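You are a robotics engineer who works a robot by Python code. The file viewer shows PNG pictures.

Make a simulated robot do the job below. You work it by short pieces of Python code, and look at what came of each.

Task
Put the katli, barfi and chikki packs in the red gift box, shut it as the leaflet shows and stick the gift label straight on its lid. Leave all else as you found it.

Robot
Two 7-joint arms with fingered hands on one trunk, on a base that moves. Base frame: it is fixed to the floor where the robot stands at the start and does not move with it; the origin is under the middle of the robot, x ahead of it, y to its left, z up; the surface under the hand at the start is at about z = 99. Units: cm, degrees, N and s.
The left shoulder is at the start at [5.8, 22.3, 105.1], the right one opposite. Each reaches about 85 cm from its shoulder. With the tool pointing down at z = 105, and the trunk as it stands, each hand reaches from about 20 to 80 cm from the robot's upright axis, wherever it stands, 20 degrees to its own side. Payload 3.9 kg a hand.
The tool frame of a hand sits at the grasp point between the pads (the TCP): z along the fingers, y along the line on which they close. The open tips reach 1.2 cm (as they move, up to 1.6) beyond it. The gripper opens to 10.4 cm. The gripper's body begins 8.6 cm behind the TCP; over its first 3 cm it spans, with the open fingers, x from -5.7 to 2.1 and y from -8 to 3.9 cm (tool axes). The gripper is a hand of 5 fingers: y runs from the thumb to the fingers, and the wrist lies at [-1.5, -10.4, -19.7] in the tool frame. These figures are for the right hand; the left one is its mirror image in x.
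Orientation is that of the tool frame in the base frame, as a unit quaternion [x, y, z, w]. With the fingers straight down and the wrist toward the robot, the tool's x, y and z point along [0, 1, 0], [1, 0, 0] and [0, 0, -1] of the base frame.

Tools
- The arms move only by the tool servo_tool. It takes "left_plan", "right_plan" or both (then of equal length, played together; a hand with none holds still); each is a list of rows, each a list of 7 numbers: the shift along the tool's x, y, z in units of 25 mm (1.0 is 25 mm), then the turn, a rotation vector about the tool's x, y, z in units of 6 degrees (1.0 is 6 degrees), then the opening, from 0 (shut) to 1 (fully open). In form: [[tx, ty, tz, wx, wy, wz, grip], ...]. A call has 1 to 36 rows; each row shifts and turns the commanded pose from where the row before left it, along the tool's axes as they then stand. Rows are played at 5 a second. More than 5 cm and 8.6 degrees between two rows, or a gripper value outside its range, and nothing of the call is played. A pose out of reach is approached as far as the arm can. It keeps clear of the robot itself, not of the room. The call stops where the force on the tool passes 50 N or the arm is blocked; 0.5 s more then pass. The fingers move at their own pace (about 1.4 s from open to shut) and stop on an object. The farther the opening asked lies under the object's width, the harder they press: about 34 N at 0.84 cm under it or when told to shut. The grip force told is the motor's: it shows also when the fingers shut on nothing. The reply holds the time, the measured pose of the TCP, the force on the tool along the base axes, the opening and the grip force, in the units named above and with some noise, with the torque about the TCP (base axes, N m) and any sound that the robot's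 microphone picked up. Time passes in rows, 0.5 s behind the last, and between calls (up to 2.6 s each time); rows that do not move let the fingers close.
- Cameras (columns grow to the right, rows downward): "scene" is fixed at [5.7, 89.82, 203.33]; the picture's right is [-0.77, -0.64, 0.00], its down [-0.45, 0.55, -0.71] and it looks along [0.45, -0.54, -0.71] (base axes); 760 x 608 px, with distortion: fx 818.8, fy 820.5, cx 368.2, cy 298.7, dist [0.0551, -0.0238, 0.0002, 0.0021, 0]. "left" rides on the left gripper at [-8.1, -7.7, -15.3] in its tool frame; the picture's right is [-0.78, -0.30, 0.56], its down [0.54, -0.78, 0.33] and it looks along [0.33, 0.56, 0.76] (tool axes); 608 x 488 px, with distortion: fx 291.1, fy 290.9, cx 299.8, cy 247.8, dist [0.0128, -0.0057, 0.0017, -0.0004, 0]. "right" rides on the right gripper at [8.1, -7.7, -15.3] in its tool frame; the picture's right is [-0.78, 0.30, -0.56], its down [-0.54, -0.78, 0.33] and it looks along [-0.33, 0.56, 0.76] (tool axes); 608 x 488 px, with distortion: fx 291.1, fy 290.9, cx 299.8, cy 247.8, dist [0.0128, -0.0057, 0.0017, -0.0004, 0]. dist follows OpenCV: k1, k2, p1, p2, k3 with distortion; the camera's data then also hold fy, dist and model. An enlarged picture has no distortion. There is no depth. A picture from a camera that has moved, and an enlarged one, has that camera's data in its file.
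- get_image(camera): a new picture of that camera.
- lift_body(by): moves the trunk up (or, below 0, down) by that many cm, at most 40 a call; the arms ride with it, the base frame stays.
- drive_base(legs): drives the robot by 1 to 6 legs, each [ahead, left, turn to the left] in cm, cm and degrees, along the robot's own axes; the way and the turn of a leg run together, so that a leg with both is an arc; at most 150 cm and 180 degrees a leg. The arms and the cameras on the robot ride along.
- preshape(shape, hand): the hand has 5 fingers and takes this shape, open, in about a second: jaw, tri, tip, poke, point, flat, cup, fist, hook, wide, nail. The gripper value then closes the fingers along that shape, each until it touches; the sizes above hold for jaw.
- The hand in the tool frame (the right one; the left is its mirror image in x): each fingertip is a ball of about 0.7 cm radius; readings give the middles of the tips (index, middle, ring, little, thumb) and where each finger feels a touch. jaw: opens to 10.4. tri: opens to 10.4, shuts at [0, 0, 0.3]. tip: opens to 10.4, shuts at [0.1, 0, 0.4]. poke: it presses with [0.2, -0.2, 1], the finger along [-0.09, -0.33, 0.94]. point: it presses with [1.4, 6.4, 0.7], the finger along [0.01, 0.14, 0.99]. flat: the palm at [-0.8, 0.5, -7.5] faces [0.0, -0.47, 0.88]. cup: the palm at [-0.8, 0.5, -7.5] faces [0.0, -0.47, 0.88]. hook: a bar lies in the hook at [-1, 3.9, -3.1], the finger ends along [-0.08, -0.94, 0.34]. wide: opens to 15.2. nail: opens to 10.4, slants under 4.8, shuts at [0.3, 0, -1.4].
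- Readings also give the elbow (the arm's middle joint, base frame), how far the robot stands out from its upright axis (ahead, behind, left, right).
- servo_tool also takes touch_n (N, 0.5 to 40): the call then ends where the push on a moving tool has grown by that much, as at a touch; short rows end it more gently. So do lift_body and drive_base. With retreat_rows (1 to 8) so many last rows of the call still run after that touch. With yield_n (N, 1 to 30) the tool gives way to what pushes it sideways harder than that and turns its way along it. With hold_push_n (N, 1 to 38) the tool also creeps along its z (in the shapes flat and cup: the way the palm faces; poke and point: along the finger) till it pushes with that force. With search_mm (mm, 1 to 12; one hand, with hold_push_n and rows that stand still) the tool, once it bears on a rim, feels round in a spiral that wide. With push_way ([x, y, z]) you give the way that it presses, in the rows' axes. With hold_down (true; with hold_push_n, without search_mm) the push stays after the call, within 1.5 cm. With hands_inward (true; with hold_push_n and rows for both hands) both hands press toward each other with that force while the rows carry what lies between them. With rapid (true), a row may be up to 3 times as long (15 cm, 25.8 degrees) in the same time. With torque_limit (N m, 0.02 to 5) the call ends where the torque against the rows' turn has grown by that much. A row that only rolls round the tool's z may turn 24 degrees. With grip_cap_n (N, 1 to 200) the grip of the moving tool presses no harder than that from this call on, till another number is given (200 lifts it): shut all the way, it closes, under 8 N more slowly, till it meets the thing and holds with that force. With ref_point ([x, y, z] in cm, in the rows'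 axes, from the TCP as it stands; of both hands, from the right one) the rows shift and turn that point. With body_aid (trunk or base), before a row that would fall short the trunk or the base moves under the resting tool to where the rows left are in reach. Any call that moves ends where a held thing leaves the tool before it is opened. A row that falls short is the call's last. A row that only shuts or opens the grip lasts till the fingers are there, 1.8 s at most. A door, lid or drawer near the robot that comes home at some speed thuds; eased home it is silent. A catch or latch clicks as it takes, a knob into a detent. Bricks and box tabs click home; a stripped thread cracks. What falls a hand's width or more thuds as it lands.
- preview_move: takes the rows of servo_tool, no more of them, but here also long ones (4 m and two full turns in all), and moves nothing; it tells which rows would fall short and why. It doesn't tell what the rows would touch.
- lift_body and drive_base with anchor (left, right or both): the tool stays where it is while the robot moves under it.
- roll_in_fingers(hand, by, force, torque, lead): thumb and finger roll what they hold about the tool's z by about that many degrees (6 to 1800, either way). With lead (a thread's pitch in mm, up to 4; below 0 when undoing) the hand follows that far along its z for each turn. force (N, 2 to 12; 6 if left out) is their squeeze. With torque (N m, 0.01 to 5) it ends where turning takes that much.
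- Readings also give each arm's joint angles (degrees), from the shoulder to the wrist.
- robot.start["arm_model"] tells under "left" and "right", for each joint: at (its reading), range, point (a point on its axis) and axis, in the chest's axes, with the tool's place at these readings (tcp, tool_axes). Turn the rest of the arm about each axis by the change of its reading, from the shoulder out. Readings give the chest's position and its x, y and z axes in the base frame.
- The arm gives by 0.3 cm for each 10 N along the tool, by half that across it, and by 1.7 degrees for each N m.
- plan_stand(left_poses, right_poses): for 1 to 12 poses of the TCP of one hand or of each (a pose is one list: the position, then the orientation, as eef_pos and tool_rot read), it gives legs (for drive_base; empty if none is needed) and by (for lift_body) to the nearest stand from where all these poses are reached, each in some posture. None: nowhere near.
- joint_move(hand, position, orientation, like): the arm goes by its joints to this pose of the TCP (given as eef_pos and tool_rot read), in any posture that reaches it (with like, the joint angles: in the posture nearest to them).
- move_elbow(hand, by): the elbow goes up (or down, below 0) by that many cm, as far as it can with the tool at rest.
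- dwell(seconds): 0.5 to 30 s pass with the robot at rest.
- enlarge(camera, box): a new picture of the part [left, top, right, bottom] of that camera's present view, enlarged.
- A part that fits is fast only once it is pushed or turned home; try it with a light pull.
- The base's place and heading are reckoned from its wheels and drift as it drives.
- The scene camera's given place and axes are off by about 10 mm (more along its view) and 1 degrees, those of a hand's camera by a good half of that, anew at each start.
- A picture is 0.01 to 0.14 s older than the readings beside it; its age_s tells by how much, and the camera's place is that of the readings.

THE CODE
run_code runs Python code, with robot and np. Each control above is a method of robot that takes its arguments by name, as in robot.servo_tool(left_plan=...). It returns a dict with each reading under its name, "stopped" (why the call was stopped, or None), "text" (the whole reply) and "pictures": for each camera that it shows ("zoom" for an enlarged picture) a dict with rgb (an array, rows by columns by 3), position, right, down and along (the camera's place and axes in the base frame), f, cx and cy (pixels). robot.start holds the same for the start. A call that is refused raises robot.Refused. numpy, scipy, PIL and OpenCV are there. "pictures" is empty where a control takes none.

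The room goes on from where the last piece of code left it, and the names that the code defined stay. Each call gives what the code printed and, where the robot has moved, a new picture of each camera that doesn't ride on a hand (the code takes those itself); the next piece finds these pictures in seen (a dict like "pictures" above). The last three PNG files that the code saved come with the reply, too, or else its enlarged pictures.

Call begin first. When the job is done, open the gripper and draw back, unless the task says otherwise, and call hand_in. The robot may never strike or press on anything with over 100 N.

Request:
begin()

```text
The code runs in /workdir/runs/start0.
time_s: 0.0
left_eef_pos: [46.42, 31.94, 124.6]
left_tool_rot: [0.708, 0.707, -0.001, 0.0]
left_contact_force: [-0.7, -0.3, -0.7]
left_moment: [0.0, 0.02, 0.01]
left_gripper_width: 10.37
left_gripper_force: 0.1
left_shape: jaw
left_fingertips: [[-0.62, 5.78, 0.32], [1.11, 5.82, 0.38], [2.83, 5.97, 0.11], [4.33, 5.71, -2.0], [0.01, -5.92, 0.2]]
left_joint angles: [136.1, 48.4, -63.8, 80.6, 85.1, -115.3, 31.0]
left_elbow: [23.71, 45.4, 119.31]
right_eef_pos: [60.02, -7.86, 125.04]
right_tool_rot: [0.707, 0.707, 0.0, 0.0]
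right_contact_force: [0.3, -0.4, 1.3]
right_moment: [-0.01, 0.02, 0.01]
right_gripper_width: 10.35
right_gripper_force: 0.2
right_shape: jaw
right_fingertips: [[0.57, 5.83, 0.35], [-1.14, 5.94, 0.4], [-2.76, 5.94, 0.04], [-4.33, 5.67, -1.9], [-0.02, -5.93, 0.27]]
right_joint angles: [124.6, -3.1, -28.7, 41.0, 30.3, -114.2, 23.0]
right_elbow: [34.35, -19.64, 120.4]
trunk travel left (down, up): [-17.5, 21.6]
robot x, y, heading: [0.59, 0.22, -0.3]
stands out: [67.6, 42.3, 53.3, 28.1]
chest position: [2.1, 0.15, 105.73]
chest axes: [[0.9857, -0.0003, -0.1687], [0.0, 1.0, -0.0015], [0.1687, 0.0015, 0.9857]]
at 0 s; pictures: scene
```

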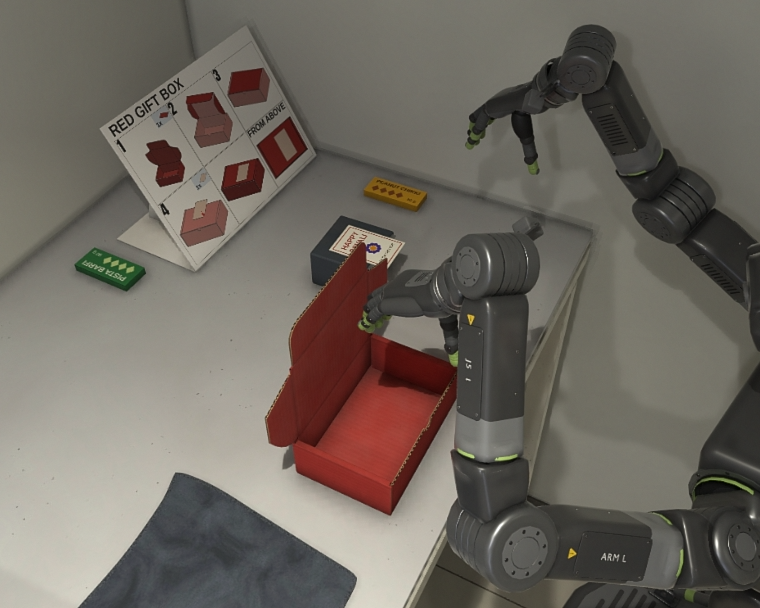

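```python
from PIL import Image
import cv2
def save(p,name):
    Image.fromarray(p['rgb']).save(name)
print(robot.start.keys())
print(robot.start['arm_model'])
r=robot.enlarge(camera='scene',box=[90,20,330,280]); save(r['pictures']['zoom'],'a.png')
print(r['text'])
r=robot.get_image(camera='left'); save(r['pictures']['left'],'b.png'); L0=r['pictures']['left']
r=robot.get_image(camera='right'); save(r['pictures']['right'],'c.png'); R0=r['pictures']['right']
print({k:v for k,v in R0.items() if k!='rgb'})
```

```text
dict_keys(['stopped', 'text', 'time_s', 'left_eef_pos', 'left_tool_rot', 'left_contact_force', 'left_moment', 'left_gripper_width', 'left_gripper_force', 'left_shape', 'left_fingertips', 'left_joint angles', 'left_elbow', 'right_eef_pos', 'right_tool_rot', 'right_contact_force', 'right_moment', 'right_gripper_width', 'right_gripper_force', 'right_shape', 'right_fingertips', 'right_joint angles', 'right_elbow', 'trunk travel left (down, up)', 'robot x, y, heading', 'stands out', 'chest position', 'chest axes', 'pictures', 'arm_model'])
{'left': {'at': [136.06, 48.41, -63.84, 80.59, 85.13, -115.31, 30.97], 'range': [[-66.0, 170.0], [-23.0, 147.0], [-147.0, 147.0], [2.0, 144.0], [-164.0, 164.0], [-115.0, 115.0], [-172.0, 172.0]], 'point': [[3.76, 15.2, 0.06], [3.75, 22.15, 0.07], [8.27, 29.49, 4.79], [19.1, 45.44, 17.37], [22.08, 42.59, 26.35], [26.61, 32.99, 43.97], [30.61, 33.0, 40.19]], 'axis': [[0.0003, -1.0, -0.0015], [-0.7216, -0.0012, 0.6923], [-0.4594, -0.7473, -0.4801], [0.876, -0.2919, -0.3839], [-0.2199, 0.4667, -0.8566], [-0.3532, -0.8566, -0.376], [-0.728, -0.0007, 0.6856]], 'slides': [False, False, False, False, False, False, False], 'tcp': [40.23, 31.52, 26.28], 'tool_axes': [[0.0005, 1.0, 0.0017], [0.9856, -0.0008, 0.1688], [0.1688, 0.0015, -0.9856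]]}, 'right': {'at': [124.6, -3.08, -28.71, 41.02, 30.31, -114.2, 23.01], 'range': [[-66.0, 170.0], [-23.0, 147.0], [-147.0, 147.0], [2.0, 144.0], [-164.0, 164.0], [-115.0, 115.0], [-172.0, 172.0]], 'point': [[3.76, -15.51, 0.01], [3.77, -22.46, 0.0], [11.83, -21.94, 5.59], [29.61, -19.77, 20.05], [34.16, -16.99, 28.37], [39.86, -9.71, 46.74], [43.86, -9.7, 42.97]], 'axis': [[0.0003, -1.0, -0.0015], [0.5696, 0.0014, -0.8219], [0.8207, 0.053, 0.5689], [-0.2347, -0.8765, 0.4203], [0.2773, 0.3541, 0.8932], [0.2675, -0.9213, 0.2822], [0.728, 0.0014, -0.6856]], 'slides': [False, False, False, False, False, False, False], 'tcp': [53.48, -8.17, 29.06], 'tool_axes': [[0.0005, 1.0, 0.0025], [0.9857, -0.0009, 0.1688], [0.1688, 0.0024, -0.9857]]}}
2.35 times; it has an f, cx and cy of its own
{'position': array([ 52.36,   0.3 , 140.43]), 'right': array([ 0.2961, -0.7758,  0.5572]), 'down': array([-0.7777, -0.5345, -0.3309]), 'along': array([ 0.5545, -0.3354, -0.7616]), 'f': 291.1, 'cx': 299.8, 'cy': 247.8, 'fy': 290.9, 'dist': array([ 0.0128, -0.0057,  0.0017, -0.0004,  0.    ]), 'model': 'radial', 'age_s': 0.023}
at 0 s; pictures: a.png, b.png, c.png
```

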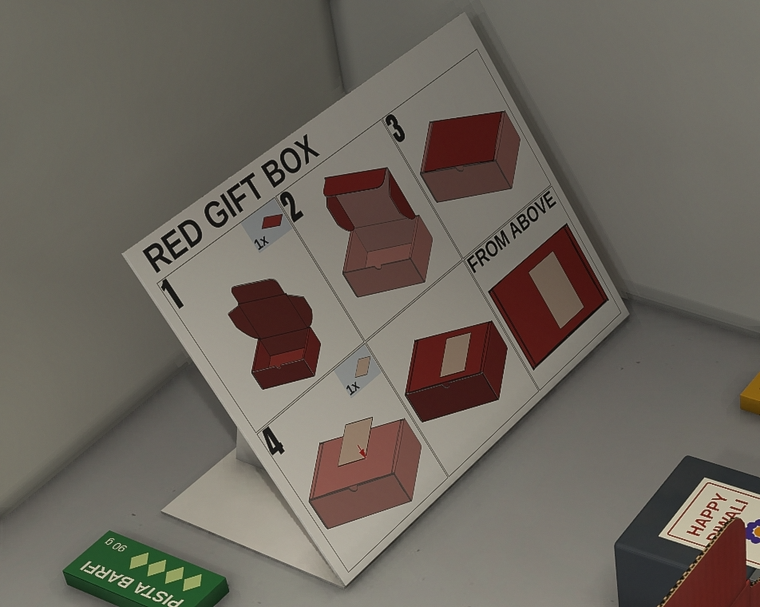

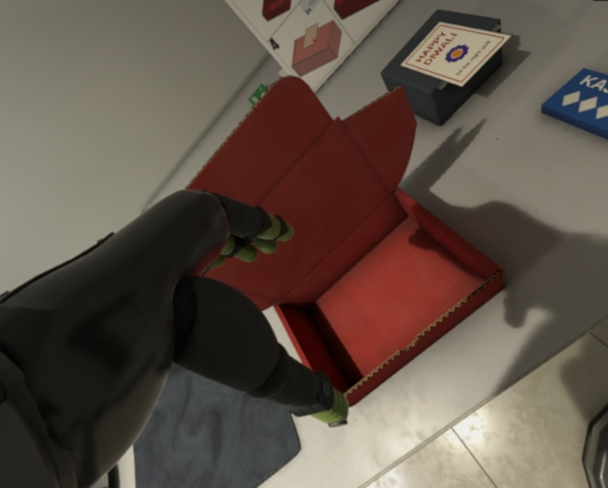

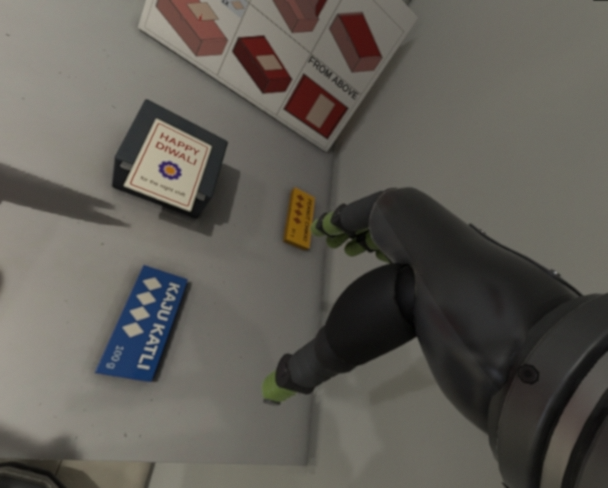

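```python
r=robot.enlarge(camera='scene',box=[130,80,250,200]); save(r['pictures']['zoom'],'a.png')
r=robot.enlarge(camera='scene',box=[160,130,320,260]); save(r['pictures']['zoom'],'b.png')
r=robot.enlarge(camera='scene',box=[250,195,480,530]); save(r['pictures']['zoom'],'c.png')
S0=robot.start['pictures']['scene']
print({k:v for k,v in S0.items() if k!='rgb'})
print({k:v for k,v in L0.items() if k!='rgb'})
```

```text
{'position': array([  5.7 ,  89.82, 203.33]), 'right': array([-0.7713, -0.6365,  0.    ]), 'down': array([-0.4508,  0.5462, -0.706 ]), 'along': array([ 0.4494, -0.5445, -0.7082]), 'f': 818.8, 'cx': 368.2, 'cy': 298.7, 'fy': 820.5, 'dist': array([ 0.0551, -0.0238,  0.0002,  0.0021,  0.    ]), 'model': 'radial', 'age_s': 0.037}
{'position': array([ 38.76,  23.75, 139.77]), 'right': array([-0.2976, -0.7764, -0.5555]), 'down': array([-0.7769,  0.5352, -0.3317]), 'along': array([ 0.5549,  0.3329, -0.7625]), 'f': 291.1, 'cx': 299.8, 'cy': 247.8, 'fy': 290.9, 'dist': array([ 0.0128, -0.0057,  0.0017, -0.0004,  0.    ]), 'model': 'radial', 'age_s': 0.033}
at 0 s; pictures: a.png, b.png, c.png
```

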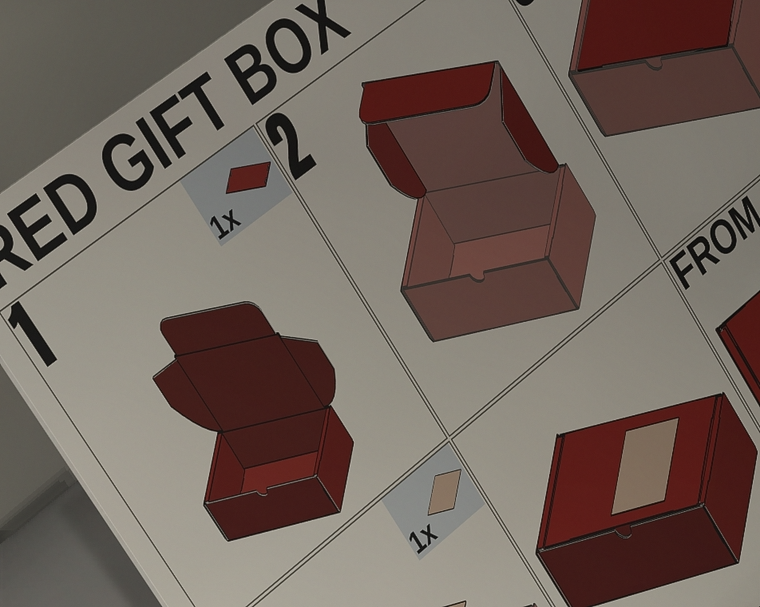

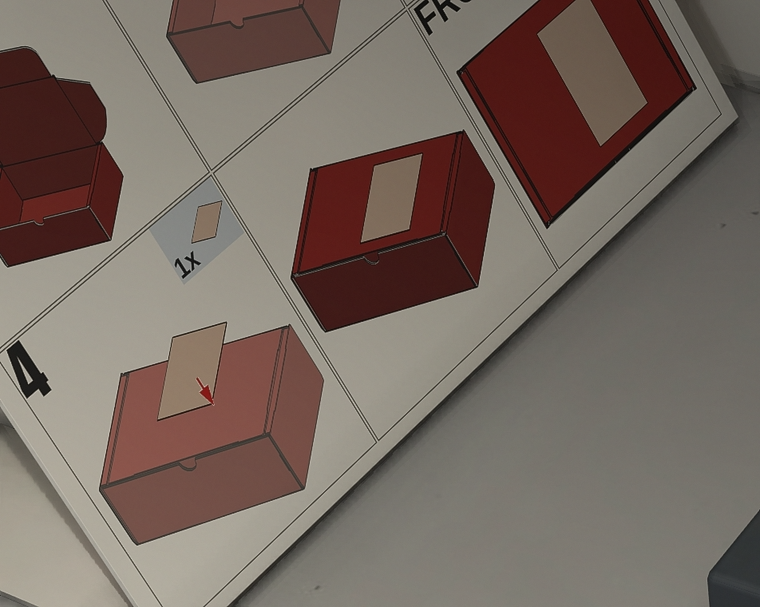

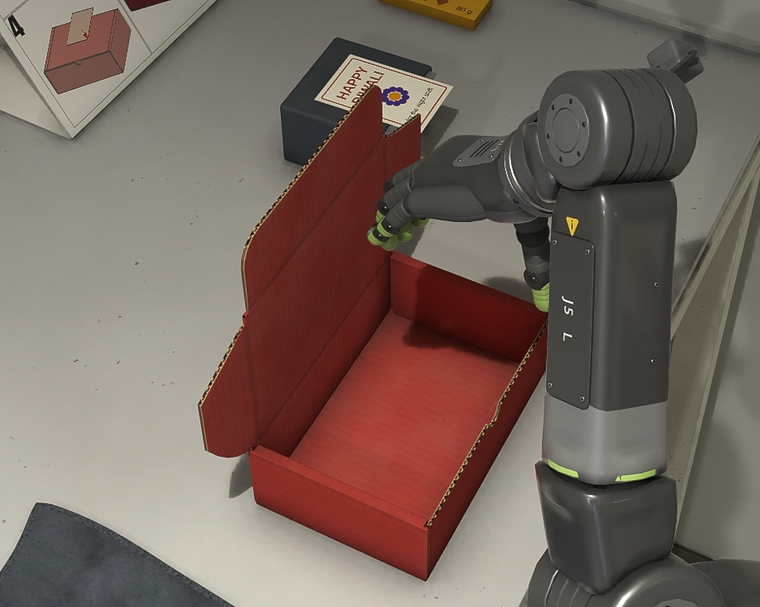

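```python
from scipy.spatial.transform import Rotation as Rot, Slerp
np.set_printoptions(precision=2,suppress=True,linewidth=160)
def ray(p,u,v):
    K=np.array([[p['f'],0,p['cx']],[0,p.get('fy',p['f']),p['cy']],[0,0,1.]])
    d=p.get('dist',None)
    if d is None: d=np.zeros(5)
    x,y=cv2.undistortPoints(np.array([[[u,v]]],float),K,np.array(d,float))[0,0]
    w=np.array(p['right'])*x+np.array(p['down'])*y+np.array(p['along'])
    return np.array(p['position'],float),w/np.linalg.norm(w)
def hitz(p,u,v,z):
    o,w=ray(p,u,v); return o+w*(z-o[2])/w[2]
def hitplane(p,u,v,pt,n):
    o,w=ray(p,u,v); n=np.array(n,float); return o+w*((np.array(pt)-o)@n)/(w@n)
def tri(*obs):
    A=np.zeros((3,3));b=np.zeros(3);rs=[]
    for p,u,v in obs:
        o,w=ray(p,u,v);M=np.eye(3)-np.outer(w,w);A+=M;b+=M@o;rs.append((o,M))
    X=np.linalg.solve(A,b)
    return X,np.array([np.linalg.norm(M@(X-o)) for o,M in rs])
def proj(p,X):
    X=np.atleast_2d(np.array(X,float))-np.array(p['position'])
    C=np.stack([X@np.array(p['right']),X@np.array(p['down']),X@np.array(p['along'])],1)
    K=np.array([[p['f'],0,p['cx']],[0,p.get('fy',p['f']),p['cy']],[0,0,1.]])
    d=p.get('dist',None)
    if d is None: d=np.zeros(5)
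    return cv2.projectPoints(C,np.zeros(3),np.zeros(3),K,np.array(d,float))[0][:,0]
def crop(p,box,name,s=None,grid=True,pts=None):
    from PIL import ImageDraw
    im=Image.fromarray(p['rgb']).crop(box)
    if s is None: s=900/max(im.size)
    im=im.resize((int(im.size[0]*s),int(im.size[1]*s)),Image.BICUBIC)
    d=ImageDraw.Draw(im)
    if grid:
        st=20 if s>3 else 50
        for x in range((box[0]//st+1)*st,box[2],st):
            d.line([((x+.5-box[0])*s,0),((x+.5-box[0])*s,8)],fill=(255,255,0)); d.text(((x-box[0])*s-6,10),str(x),fill=(255,255,0))
        for y in range((box[1]//st+1)*st,box[3],st):
            d.line([(0,(y+.5-box[1])*s),(8,(y+.5-box[1])*s)],fill=(255,255,0)); d.text((10,(y-box[1])*s-4),str(y),fill=(255,255,0))
    if pts is not None:
        for x,y in pts:
            x=(x+.5-box[0])*s;y=(y+.5-box[1])*s
            d.ellipse([x-3,y-3,x+3,y+3],outline=(0,255,255))
    im.save(name)
for n,a in dict(fr_top=((S0,458,368),(L0,503,270)),
  br_top=((S0,371,334),(L0,397,190)),
  fl_top=((S0,392,486),(L0,345,394)),
  bl_top=((S0,294,444),(L0,275,305)),
  lidR=((S0,386,258),(L0,402,87)),
  lab=((S0,405,242),(L0,510,36),(R0,124,186)),
  lab2=((S0,349,225),(L0,402,66),(R0,157,119)),
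  kat=((L0,585,69),(R0,144,266)),
  chik=((S0,427,191),(R0,308,249)),
  leaf=((S0,317,155),(R0,328,151)),
  ).items():
    print(n,tri(*a))
for n,uv in dict(flb=(390,514),blb=(296,473),barfi=(110,266),chik=(395,190),cloth=(178,474),cloth2=(356,579),edge=(596,229),edge2=(405,606),corner=(130,178)).items():
    print(n,hitz(S0,*uv,99))
print('kat',hitz(R0,143,322,100.5),'chik',hitz(R0,299,218,100.5))
```

```text
fr_top (array([ 46.5 ,  19.19, 107.85]), array([0.14, 0.14]))
br_top (array([ 60.58,  22.58, 108.35]), array([0.07, 0.07]))
fl_top (array([ 42.69,  40.18, 104.92]), array([0.22, 0.22]))
bl_top (array([ 56.51,  44.76, 107.21]), array([0.08, 0.08]))
lidR (array([ 61.85,  17.5 , 119.81]), array([0.3, 0.3]))
lab (array([ 66.13,   6.31, 113.22]), array([0.47, 1.1 , 0.66]))
lab2 (array([ 76.65,  10.36, 111.42]), array([2.25, 3.  , 0.97]))
kat (array([ 62.26,   1.25, 106.58]), array([1.08, 1.08]))
chik (array([ 79.19, -17.09, 104.06]), array([0.33, 0.33]))
leaf (array([105.87, -14.43, 102.12]), array([0.3, 0.3]))
flb [42.07 40.91 99.  ]
blb [57.   44.49 99.  ]
barfi [114.57  33.66  99.  ]
chik [ 87.82 -18.38  99.  ]
cloth [70.37 55.67 99.  ]
cloth2 [39.59 51.36 99.  ]
edge [ 49.81 -33.51  99.  ]
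edge2 [32.32 50.08 99.  ]
corner [133.19  13.91  99.  ]
kat [ 59.3   -1.62 100.5 ] chik [ 87.04 -14.95 100.5 ]
at 0 s; pictures: none, as the robot has not moved
```

```python
import pickle
st=dict(robot.start)
def upd(r):
    global st
    for k,v in r.items():
        if k!='pictures': st[k]=v
    return r
def pose(h): return np.array(st[h+'_eef_pos'],float),Rot.from_quat(st[h+'_tool_rot'])
def brief(r=None,hs=('left','right')):
    if r is not None and r.get('stopped'): print('STOPPED:',r['stopped'])
    for h in hs:
        p,R=pose(h);M=R.as_matrix()
        print(h,p,'y',M[:,1],'z',M[:,2],'F',np.array(st[h+'_contact_force']),'w',st[h+'_gripper_width'],'gf',st[h+'_gripper_force'])
    if r is not None:
        for l in r['text'].split('\n'):
            k=l.split(':')[0]
            if k.startswith(('left_','right_','time_s','trunk travel','robot x','stands out','chest')) and 'touch' not in k: continue
            print('  >',l)
DOWN=Rot.from_matrix(np.array([[0,1,0],[1,0,0],[0,0,-1.]]).T)
def Rz(a): return Rot.from_euler('z',a,degrees=True)
def Rax(ax,a): ax=np.array(ax,float); return Rot.from_rotvec(ax/np.linalg.norm(ax)*np.radians(a))
def Ryz(y,z):
    z=np.array(z,float);z/=np.linalg.norm(z);y=np.array(y,float);y-=z*(y@z);y/=np.linalg.norm(y)
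    return Rot.from_matrix(np.stack([np.cross(y,z),y,z],1))
grip={'left':1.0,'right':1.0}
def interp(p0,R0,p1,R1,n):
    rv=(R0.inv()*R1).as_rotvec()
    return [(p0+(p1-p0)*k/n,R0*Rot.from_rotvec(rv*k/n)) for k in range(1,n+1)]
def nsteps(p0,R0,p1,R1,step,rstep):
    return max(1,int(np.ceil(np.linalg.norm(p1-p0)/step)),int(np.ceil(np.degrees((R0.inv()*R1).magnitude())/rstep)))
def torows(p0,R0,seq,g):
    rows=[]
    for i,(p,R) in enumerate(seq):
        gi=g[i] if hasattr(g,'__len__') else g
        rows.append(list(R0.inv().apply(p-p0)/2.5)+list(np.degrees((R0.inv()*R).as_rotvec())/6)+[float(gi)])
        p0,R0=p,R
    return rows
def path(h,wps,step=3,rstep=6):
    p0,R0=pose(h);seq=[]
    for p,R in wps:
        p=p0 if p is None else np.array(p,float); R=R0 if R is None else R
        seq+=interp(p0,R0,p,R,nsteps(p0,R0,p,R,step,rstep));p0,R0=p,R
    return seq
def run(h,seq,g=None,quiet=False,**kw):
    if g is not None: grip[h]=g
    p0,R0=pose(h)
    rows=torows(p0,R0,seq,grip[h])
    for i in range(0,len(rows),36):
        r=upd(robot.servo_tool(**{h+'_plan':rows[i:i+36]},**kw))
        if r['stopped']: break
    if not quiet or r['stopped']: brief(r,(h,))
    return r
def go(h,p=None,R=None,g=None,step=3,rstep=6,quiet=False,**kw):
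    return run(h,path(h,[(p,R)],step,rstep),g,quiet,**kw)
def rel(h,d,**kw): return go(h,pose(h)[0]+np.array(d,float),None,**kw)
def setgrip(h,g,n=1,**kw):
    grip[h]=g
    r=upd(robot.servo_tool(**{h+'_plan':[[0,0,0,0,0,0,g]]*n},**kw));brief(r,(h,));return r
def prev(h,wps):
    p0,R0=pose(h);seq=[]
    pp,RR=p0,R0
    for p,R in wps:
        pp=pp if p is None else np.array(p,float);RR=RR if R is None else R;seq.append((pp,RR))
    r=robot.preview_move(**{h+'_plan':torows(p0,R0,seq,grip[h])});print(r['text']);return r
shots=[]
def shot(c,name=None):
    r=robot.get_image(camera=c);p=dict(r['pictures'][c]);p['cam']=c
    if c!='scene': p['tool']=pose(c)
    p['base']=st['robot x, y, heading']
    shots.append(p)
    if name: save(p,name)
    return p
for p,c in((L0,'left'),(R0,'right')):
    p=dict(p);p['cam']=c;p['tool']=pose(c);shots.append(p)
r=upd(robot.lift_body(by=15));print(r['text'])
a=shot('left','a.png');b=shot('right','b.png')
print(robot.get_image(camera='left').keys())
```

```text
time_s: 2.5
left_eef_pos: [46.63, 32.01, 139.46]
left_tool_rot: [0.708, 0.706, 0.0, -0.001]
left_contact_force: [0.6, -0.3, -0.2]
left_moment: [-0.01, 0.02, -0.02]
left_gripper_width: 10.37
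left_gripper_force: 0.0
left_shape: jaw
left_fingertips: [[-0.62, 5.78, 0.32], [1.11, 5.82, 0.38], [2.83, 5.97, 0.11], [4.33, 5.71, -2.0], [0.01, -5.92, 0.2]]
left_joint angles: [119.8, 43.7, -56.5, 74.9, 76.0, -114.9, 26.3]
left_elbow: [22.59, 43.63, 134.16]
right_eef_pos: [60.01, -7.85, 140.11]
right_tool_rot: [0.707, 0.708, -0.003, -0.001]
right_contact_force: [-0.4, 0.6, 0.1]
right_moment: [0.0, 0.0, 0.0]
right_gripper_width: 10.35
right_gripper_force: 0.1
right_shape: jaw
right_fingertips: [[0.57, 5.83, 0.35], [-1.14, 5.94, 0.4], [-2.76, 5.94, 0.04], [-4.33, 5.67, -1.9], [-0.02, -5.93, 0.27]]
right_joint angles: [123.2, -10.1, -14.4, 14.4, 13.9, -99.4, 13.5]
right_elbow: [27.6, -16.06, 139.96]
trunk travel left (down, up): [-32.5, 6.6]
robot x, y, heading: [0.59, 0.22, -0.3]
stands out: [67.7, 35.0, 51.6, 28.4]
chest position: [-2.41, 0.21, 121.26]
chest axes: [[0.9998, -0.0001, -0.0189], [0.0, 1.0, -0.0016], [0.0189, 0.0016, 0.9998]]
dict_keys(['stopped', 'text', 'taken', 'pictures'])
at 2 s; pictures: scene, a.png, b.png
```

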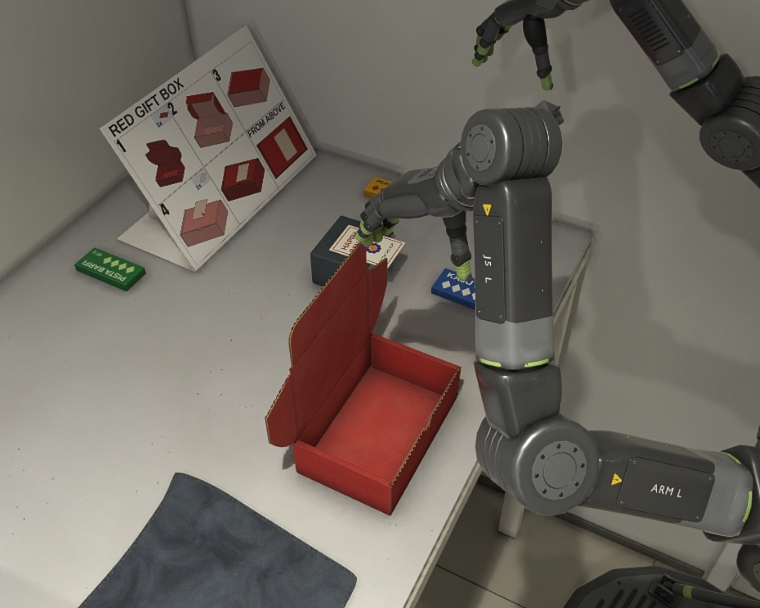

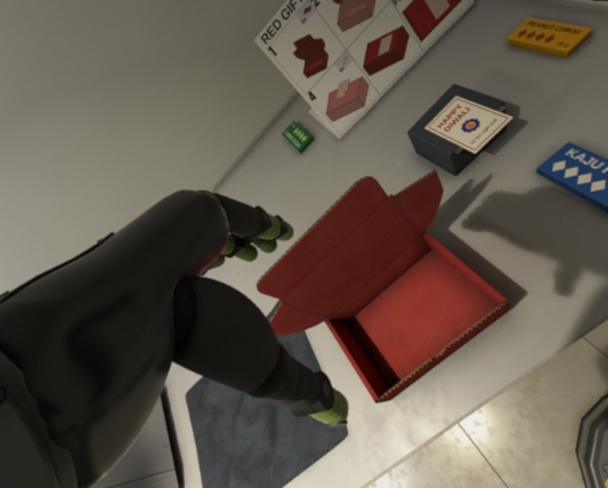

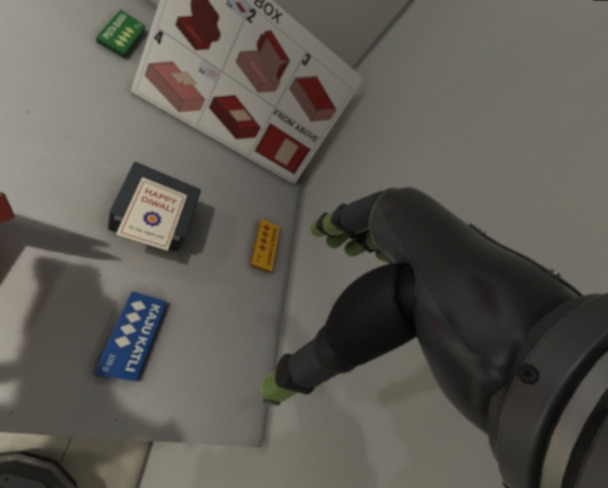

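```python
prev('left',[([46,45,140],Rz(50)*DOWN)])
r=go('left',[46,45,140],Rz(50)*DOWN)
a=shot('left','a.png')
r=go('left',[40,55,140],Rz(50)*Rax([0,1,0],-25)*DOWN)
a=shot('left','b.png')
r=go('right',[55,-2,138],Rz(35)*DOWN)
a=shot('right','c.png')
```

```text
every row is in reach
left fingertips at the last pose, as now bent (base frame): [[49.8, 48.8, 139.9], [48.6, 50.0, 139.8], [47.3, 51.2, 140.2], [46.0, 51.9, 142.1], [41.8, 40.2, 140.0]]
left [ 45.73  44.69 140.11] y [ 0.64  0.76 -0.  ] z [ 0. -0. -1.] F [-0.1  0.   0.9] w 10.37 gf 0.0
  > left joints allow a turn about the tool's z of: [90.0, -40.0]
left [ 39.71  55.15 140.15] y [0.58 0.69 0.42] z [ 0.27  0.33 -0.91] F [-0.1 -0.8 -0.2] w 10.32 gf 0.0
  > left joints allow a turn about the tool's z of: [120.0, -60.0]
right [ 54.97  -2.17 137.94] y [0.82 0.57 0.  ] z [ 0.  0. -1.] F [ 0.6  0.5 -0.3] w 10.37 gf 0.1
  > right joints allow a turn about the tool's z of: [70.0, -30.0]
at 9 s; pictures: scene, a.png, b.png, c.png
```

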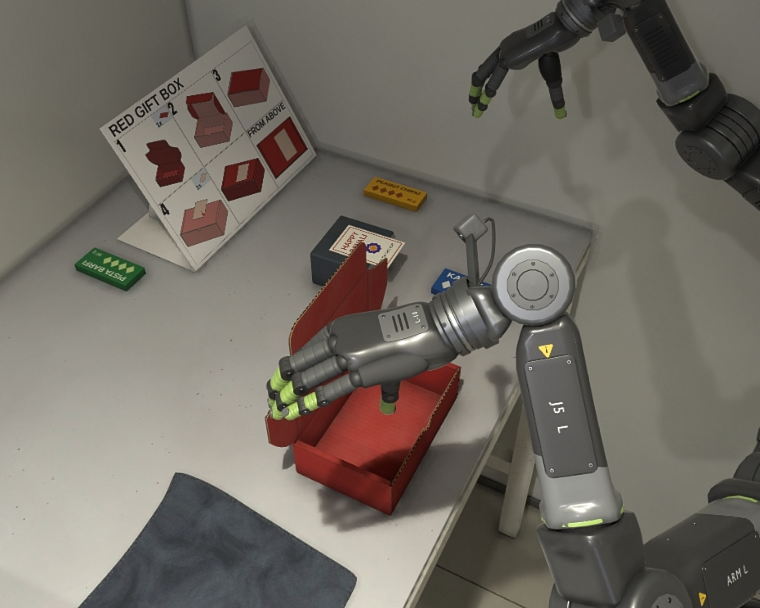

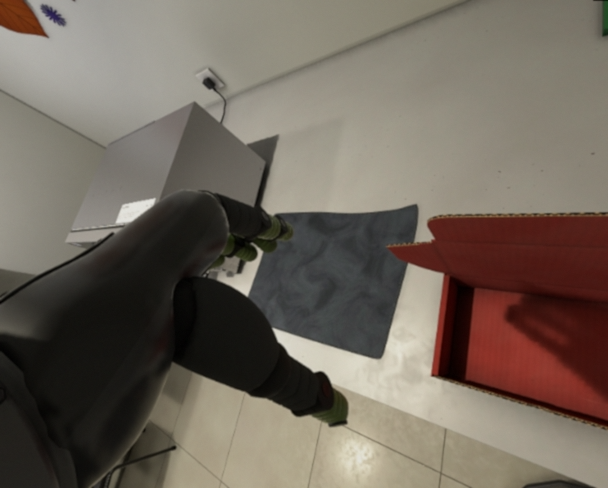

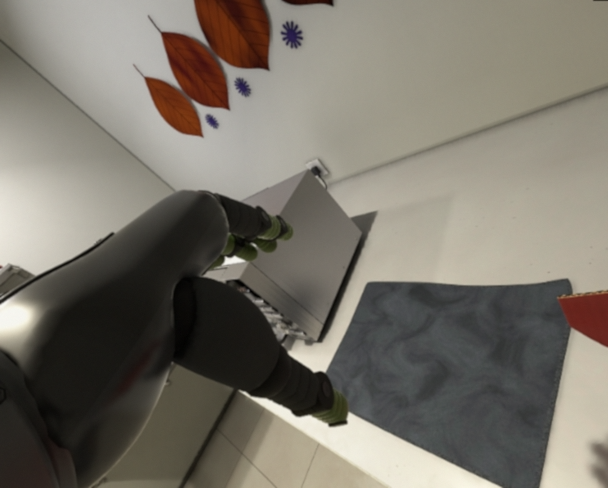

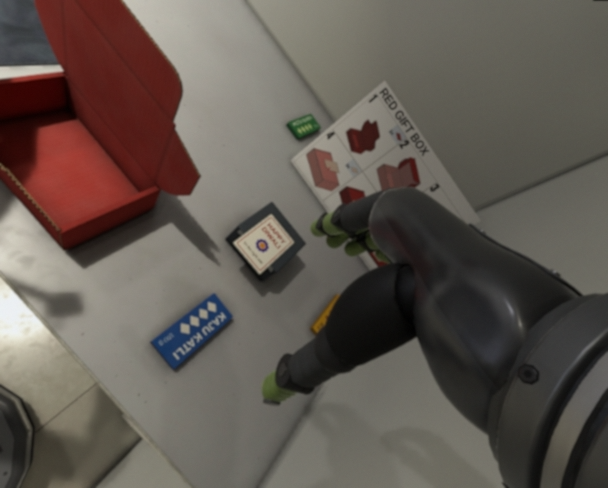

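```python
def zoom(c,box,name=None):
    r=robot.enlarge(camera=c,box=[int(v) for v in box]);p=dict(r['pictures']['zoom']);p['cam']=c
    if c!='scene': p['tool']=pose(c)
    p['base']=st['robot x, y, heading']
    if name: save(p,name)
    return p
def still(h):
    return upd(robot.dwell(seconds=0.5))
CAMT={'left':(np.array([-8.1,-7.7,-15.3]),np.array([[-0.78,-0.30,0.56],[0.54,-0.78,0.33],[0.33,0.56,0.76]])),
      'right':(np.array([8.1,-7.7,-15.3]),np.array([[-0.78,0.30,-0.56],[-0.54,-0.78,0.33],[-0.33,0.56,0.76]]))}
cal=[]
def calshot(c):
    still(c)
    p=shot(c);cal.append(p)
    return p
r=go('right',[58,-4,128],Rz(10)*Rax([0,1,0],10)*DOWN)
a=calshot('right');z=zoom('right',[0,0,400,400],'a.png');print({k:v for k,v in z.items() if k!='rgb'},z['rgb'].shape);print({k:v for k,v in a.items() if k!='rgb'})
r=go('left',[46,32,140],Rz(-20)*DOWN)
a=calshot('left');save(a,'b.png')
```

```text
right [ 58.17  -4.08 128.03] y [ 0.97  0.17 -0.18] z [-0.17 -0.03 -0.98] F [ 0.  -0.1 -0.2] w 10.37 gf 0.1
  > right joints allow a turn about the tool's z of: [50.0, -50.0]
{'position': array([ 51.98,   3.09, 144.18]), 'right': array([ 0.52, -0.69,  0.5 ]), 'down': array([-0.71, -0.67, -0.19]), 'along': array([ 0.47, -0.26, -0.85]), 'f': 354.5, 'cx': 378.2, 'cy': 302.1, 'age_s': 0.041, 'cam': 'right', 'tool': (array([ 58.32,  -3.98, 127.84]), Rotation.from_matrix(array([[-0.18,  0.97, -0.17],
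                            [ 0.98,  0.18, -0.04],
                            [-0.01, -0.18, -0.98]]))), 'base': [0.59, 0.22, -0.3]} (486, 608, 3)
{'position': array([ 51.98,   3.09, 144.18]), 'right': array([ 0.52, -0.69,  0.5 ]), 'down': array([-0.71, -0.67, -0.19]), 'along': array([ 0.47, -0.26, -0.85]), 'f': 291.1, 'cx': 299.8, 'cy': 247.8, 'fy': 290.9, 'dist': array([ 0.01, -0.01,  0.  , -0.  ,  0.  ]), 'model': 'radial', 'age_s': 0.041, 'cam': 'right', 'tool': (array([ 58.32,  -3.98, 127.84]), Rotation.from_matrix(array([[-0.18,  0.97, -0.17],
                            [ 0.98,  0.18, -0.04],
                            [-0.01, -0.18, -0.98]]))), 'base': [0.59, 0.22, -0.3]}
left [ 46.35  31.96 140.18] y [ 0.94 -0.33  0.  ] z [ 0.  0. -1.] F [ 0.4 -0.4 -0.5] w 10.32 gf 0.1
  > left joints allow a turn about the tool's z of: [50.0, -110.0]
at 14 s; pictures: scene, a.png, b.png
```

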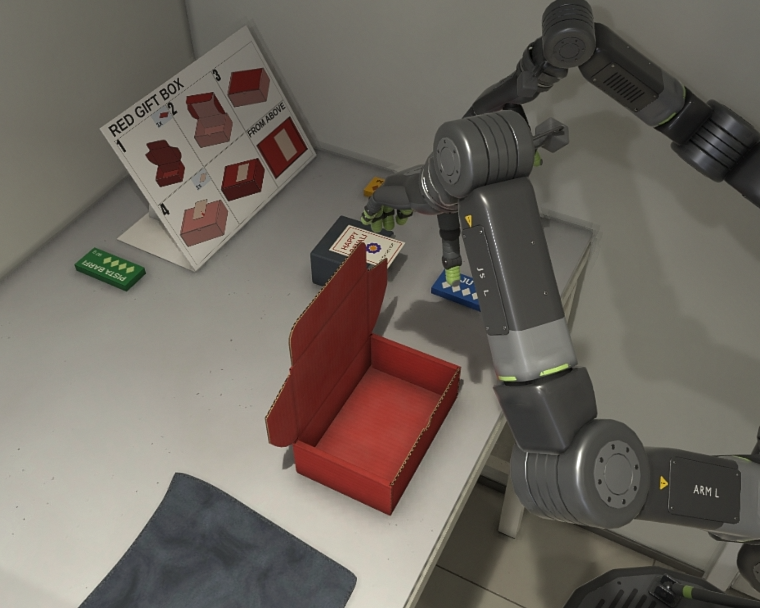

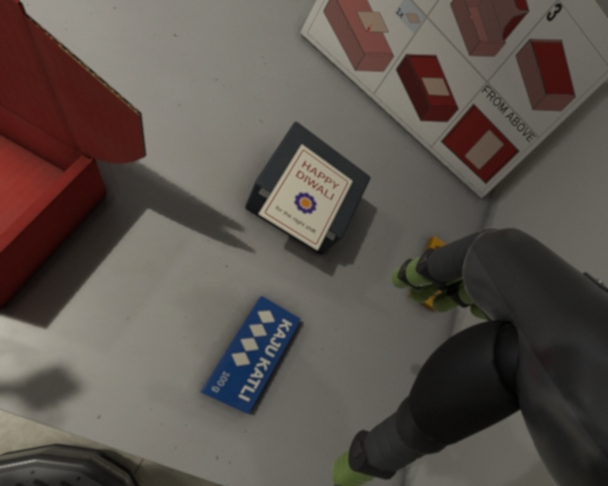

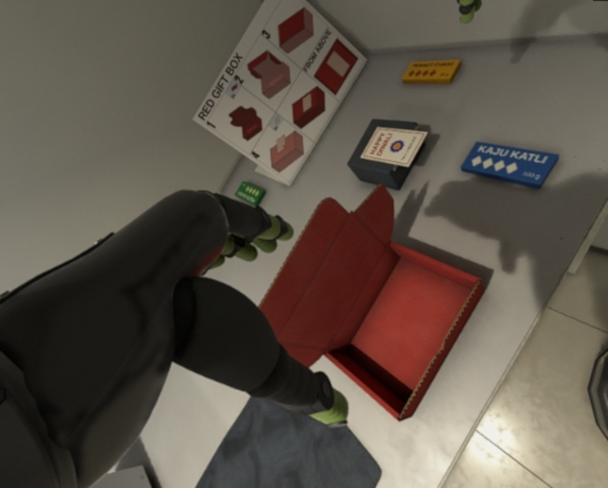

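```python
for p,R in [([60,-8,122],Rz(0)*Rax([0,1,0],-10)*DOWN),([66,2,130],Rz(20)*Rax([0,1,0],-5)*DOWN),([52,-6,135],Rz(-10)*Rax([0,1,0],-15)*DOWN),([48,-10,126],Rz(25)*Rax([0,1,0],-15)*DOWN),([50,-14,136],Rz(15)*DOWN)]:
    go('right',p,R,quiet=True);calshot('right');brief(None,('right',))
for p,R in [([55,25,140],Rz(-10)*DOWN),([58,35,140],Rz(-10)*Rax([0,1,0],-15)*DOWN),([45,20,135],Rz(10)*Rax([0,1,0],-10)*DOWN),([40,35,132],Rz(-15)*Rax([0,1,0],-15)*DOWN),([40,45,140],Rz(0)*DOWN)]:
    go('left',p,R,quiet=True);calshot('left');brief(None,('left',))
def sheet(ps,name,cols=3,s=0.7):
    ims=[cv2.resize(p['rgb'] if isinstance(p,dict) else p,(int(608*s),int(488*s)),interpolation=cv2.INTER_AREA) for p in ps]
    while len(ims)%cols: ims.append(np.zeros_like(ims[0]))
    Image.fromarray(np.vstack([np.hstack(ims[i:i+cols]) for i in range(0,len(ims),cols)])).save(name)
sheet(cal[2:7],'a.png');sheet(cal[7:],'b.png')
```

```text
STOPPED: stopped in row 4 (right hand): the arm was blocked; the commanded pose is now the measured one
right [ 58.91  -6.01 124.17] y [1.   0.07 0.05] z [ 0.05 -0.01 -1.  ] F [ 0.  -2.1  0.1] w 10.37 gf 0.1
  > right joints allow a turn about the tool's z of: [80.0, -80.0]
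  > the right forearm leant on something, up to 48 N
  > hardest press of base, trunk or arm so far: 48 N
  > stops so far: 1
  > stopped in row 4 (right hand): the arm was blocked; the commanded pose is now the measured one
right [ 58.81  -5.95 124.6 ] y [1.   0.08 0.04] z [ 0.04 -0.01 -1.  ] F [-0.8  1.  -0.2] w 10.37 gf 0.1
right [ 66.31   2.02 129.89] y [0.94 0.34 0.09] z [ 0.08  0.03 -1.  ] F [-0.4  0.  -0.3] w 10.37 gf 0.1
right [ 51.79  -6.15 135.24] y [ 0.95 -0.17  0.25] z [ 0.25 -0.04 -0.97] F [-0.9 -0.1 -0.2] w 10.37 gf 0.1
STOPPED: stopped in row 2 (right hand): the arm was blocked (forearm on something outside); the commanded pose is now the measured one
right [ 51.69  -5.97 135.03] y [ 0.95 -0.16  0.25] z [ 0.25 -0.04 -0.97] F [-0.2  0.   0.5] w 10.37 gf 0.0
  > right joints allow a turn about the tool's z of: [80.0, -120.0]
  > the right forearm leant on something, up to 31 N
  > hardest press of base, trunk or arm so far: 48 N
  > stops so far: 3
  > stopped in row 2 (right hand): the arm was blocked (forearm on something outside); the commanded pose is now the measured one
right [ 51.7   -5.97 135.02] y [ 0.95 -0.16  0.25] z [ 0.25 -0.04 -0.97] F [-0.2  0.6  0.1] w 10.37 gf 0.1
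STOPPED: stopped in row 2 (right hand): the arm was blocked; the commanded pose is now the measured one
right [ 51.5   -5.79 134.83] y [ 0.96 -0.13  0.24] z [ 0.23 -0.04 -0.97] F [-0.6 -0.6 -0.5] w 10.37 gf 0.2
  > right joints allow a turn about the tool's z of: [80.0, -120.0]
  > the right forearm leant on something, up to 39 N
  > hardest press of base, trunk or arm so far: 48 N
  > stops so far: 4
  > stopped in row 2 (right hand): the arm was blocked; the commanded pose is now the measured one
right [ 51.51  -5.79 134.82] y [ 0.96 -0.13  0.24] z [ 0.23 -0.04 -0.97] F [-0.6 -0.4 -0.3] w 10.37 gf 0.0
left [ 54.84  24.93 139.9 ] y [ 0.98 -0.18 -0.  ] z [-0.  0. -1.] F [ 0.6  0.4 -0.4] w 10.32 gf 0.0
left [ 57.9   35.03 140.27] y [ 0.95 -0.17  0.26] z [ 0.25 -0.04 -0.97] F [ 0.  -0.7 -0.7] w 10.32 gf 0.1
left [ 45.11  19.8  134.88] y [0.97 0.17 0.18] z [ 0.18  0.03 -0.98] F [1.2 0.  0.6] w 10.32 gf 0.1
left [ 39.97  35.14 132.06] y [ 0.93 -0.25  0.25] z [ 0.24 -0.06 -0.97] F [-0.2  0.3  0.1] w 10.32 gf 0.0
left [ 40.04  44.79 140.07] y [ 1.  0. -0.] z [-0. -0. -1.] F [-0.6 -0.3 -0.8] w 10.32 gf 0.1
at 36 s; hardest press of base, trunk or arm so far: 48 N; pictures: scene, a.png, b.png
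```

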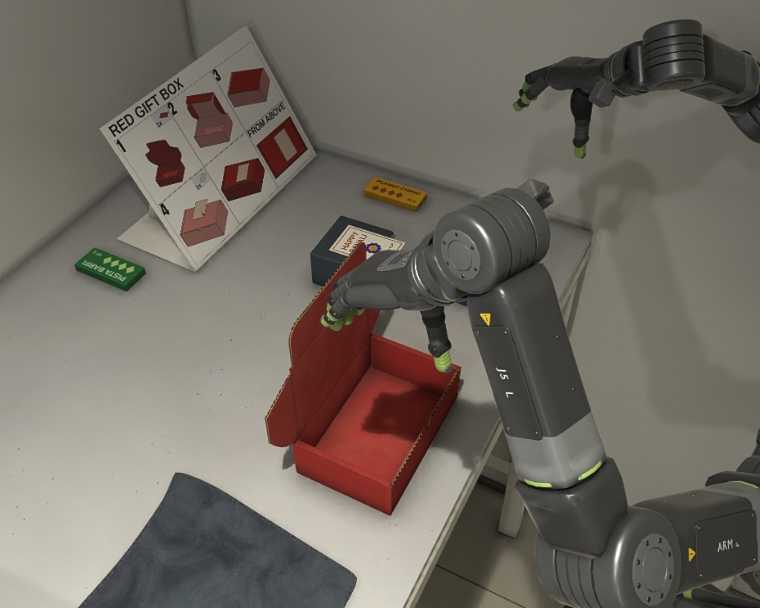

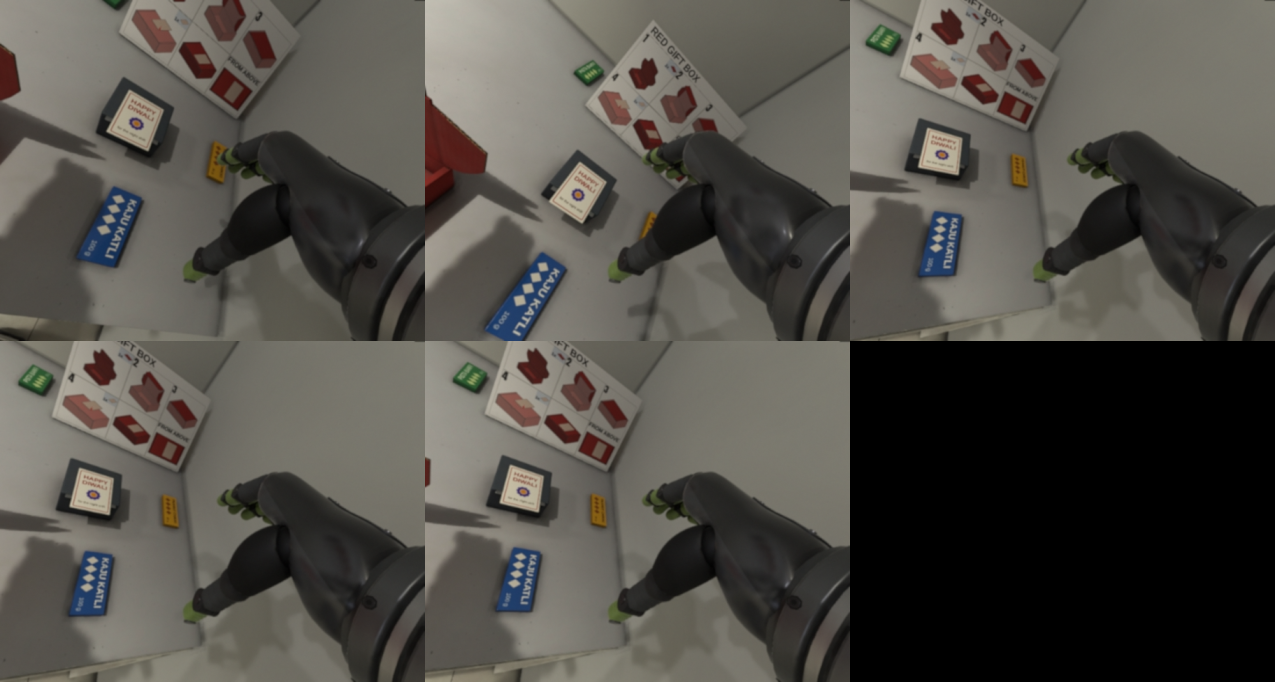

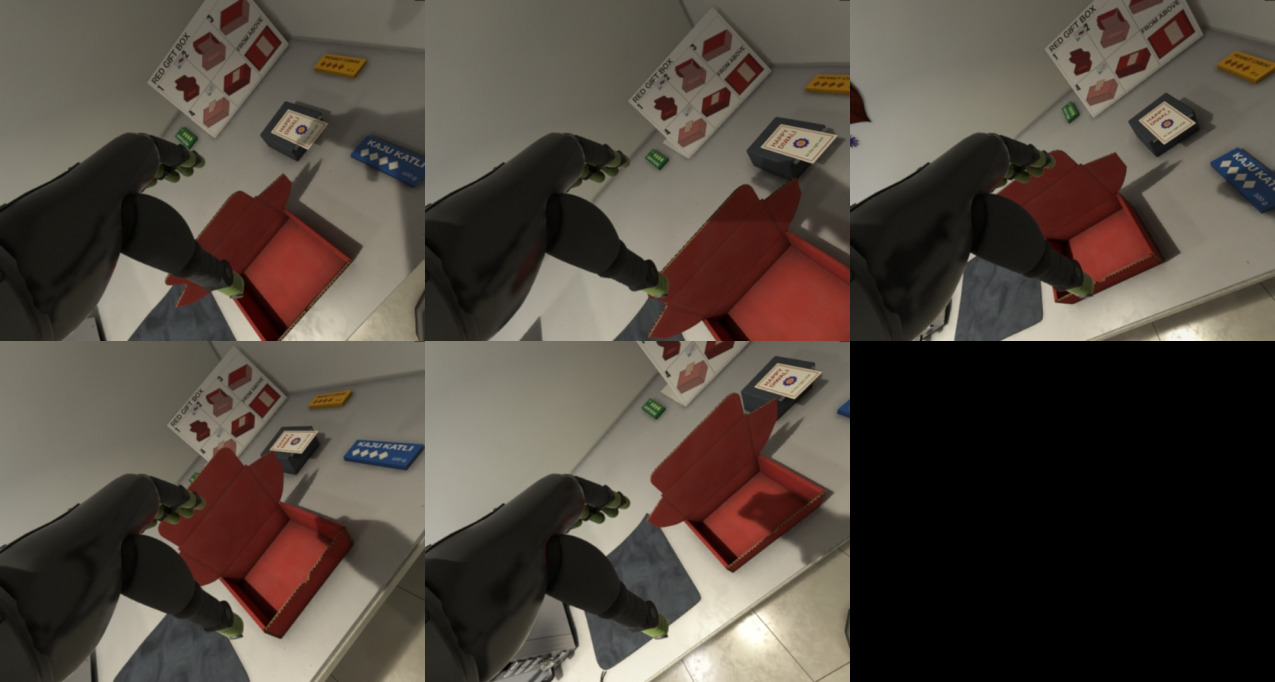

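```python
class Stop(Exception): pass
def run(h,seq,g=None,quiet=False,ok=False,**kw):
    if g is not None: grip[h]=g
    p0,R0=pose(h)
    rows=torows(p0,R0,seq,grip[h])
    for i in range(0,len(rows),36):
        r=upd(robot.servo_tool(**{h+'_plan':rows[i:i+36]},**kw))
        if r['stopped']: break
    if not quiet or r['stopped']: brief(r,(h,))
    if r['stopped'] and not ok and 'touch_n' not in kw: raise Stop(r['stopped'])
    return r
print(st['right_elbow'],st['right_joint angles'],st['stands out'],st['left_elbow'])
views=[dict(S0,cam='scene')]+shots
print(len(views),[v['cam'] for v in views])
# patch based matching
def render(p,X,e1,e2,half,res):
    n=int(half/res);g=np.arange(-n,n+1)*res
    G=X+g[None,:,None]*e1+g[:,None,None]*e2
    uv=proj(p,G.reshape(-1,3)).reshape(2*n+1,2*n+1,2).astype(np.float32)
    return cv2.remap(p['rgb'],uv[...,0],uv[...,1],cv2.INTER_CUBIC),uv
for n,a in dict(flower=((shots[3],152,217),(cal[1],397,146),(shots[2],470,125),(shots[6],262,244)),
  katc=((shots[3],133,293),(cal[1],478,142),(shots[6],214,294)),
  leafBR=((shots[3],295,183),(cal[1],367,60)),
  leafBL=((shots[3],131,91),(cal[1],288,186),(shots[2],339,138),(shots[6],291,160)),
  leafTL=((cal[1],193,118),(shots[2],254,41),(shots[6],386,81)),
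  barfi=((shots[3],121,34),(shots[2],298,136),(shots[6],304,126)),
  chik=((shots[3],265,245),(cal[1],432,70),(shots[2],549,35)),
  ).items(): print(n,tri(*a))
```

```text
[29.39, -30.93, 135.81] [117.7, 18.2, -68.6, 84.5, 62.4, -105.7, 63.9] [58.5, 35.3, 56.5, 37.6] [12.02, 49.8, 135.99]
20 ['scene', 'left', 'right', 'left', 'right', 'left', 'left', 'right', 'right', 'left', 'right', 'right', 'right', 'right', 'right', 'left', 'left', 'left', 'left', 'left']
flower (array([ 75.7 ,   6.18, 106.17]), array([0.44, 0.49, 0.55, 0.88]))
katc (array([ 62.42,   1.45, 108.08]), array([1.01, 1.3 , 0.68]))
leafBR (array([111.13, -16.28,  98.08]), array([0.41, 0.41]))
leafBL (array([103.05,  26.11,  98.29]), array([0.42, 0.28, 0.35, 0.7 ]))
leafTL (array([116.73,  28.67, 125.15]), array([0.13, 0.32, 0.38]))
barfi (array([113.42,  35.2 ,  99.89]), array([0.42, 0.35, 0.68]))
chik (array([ 87.08, -15.82,  99.79]), array([0.7 , 0.28, 0.42]))
at 36 s; hardest press of base, trunk or arm so far: 48 N; pictures: none, as the robot has not moved
```

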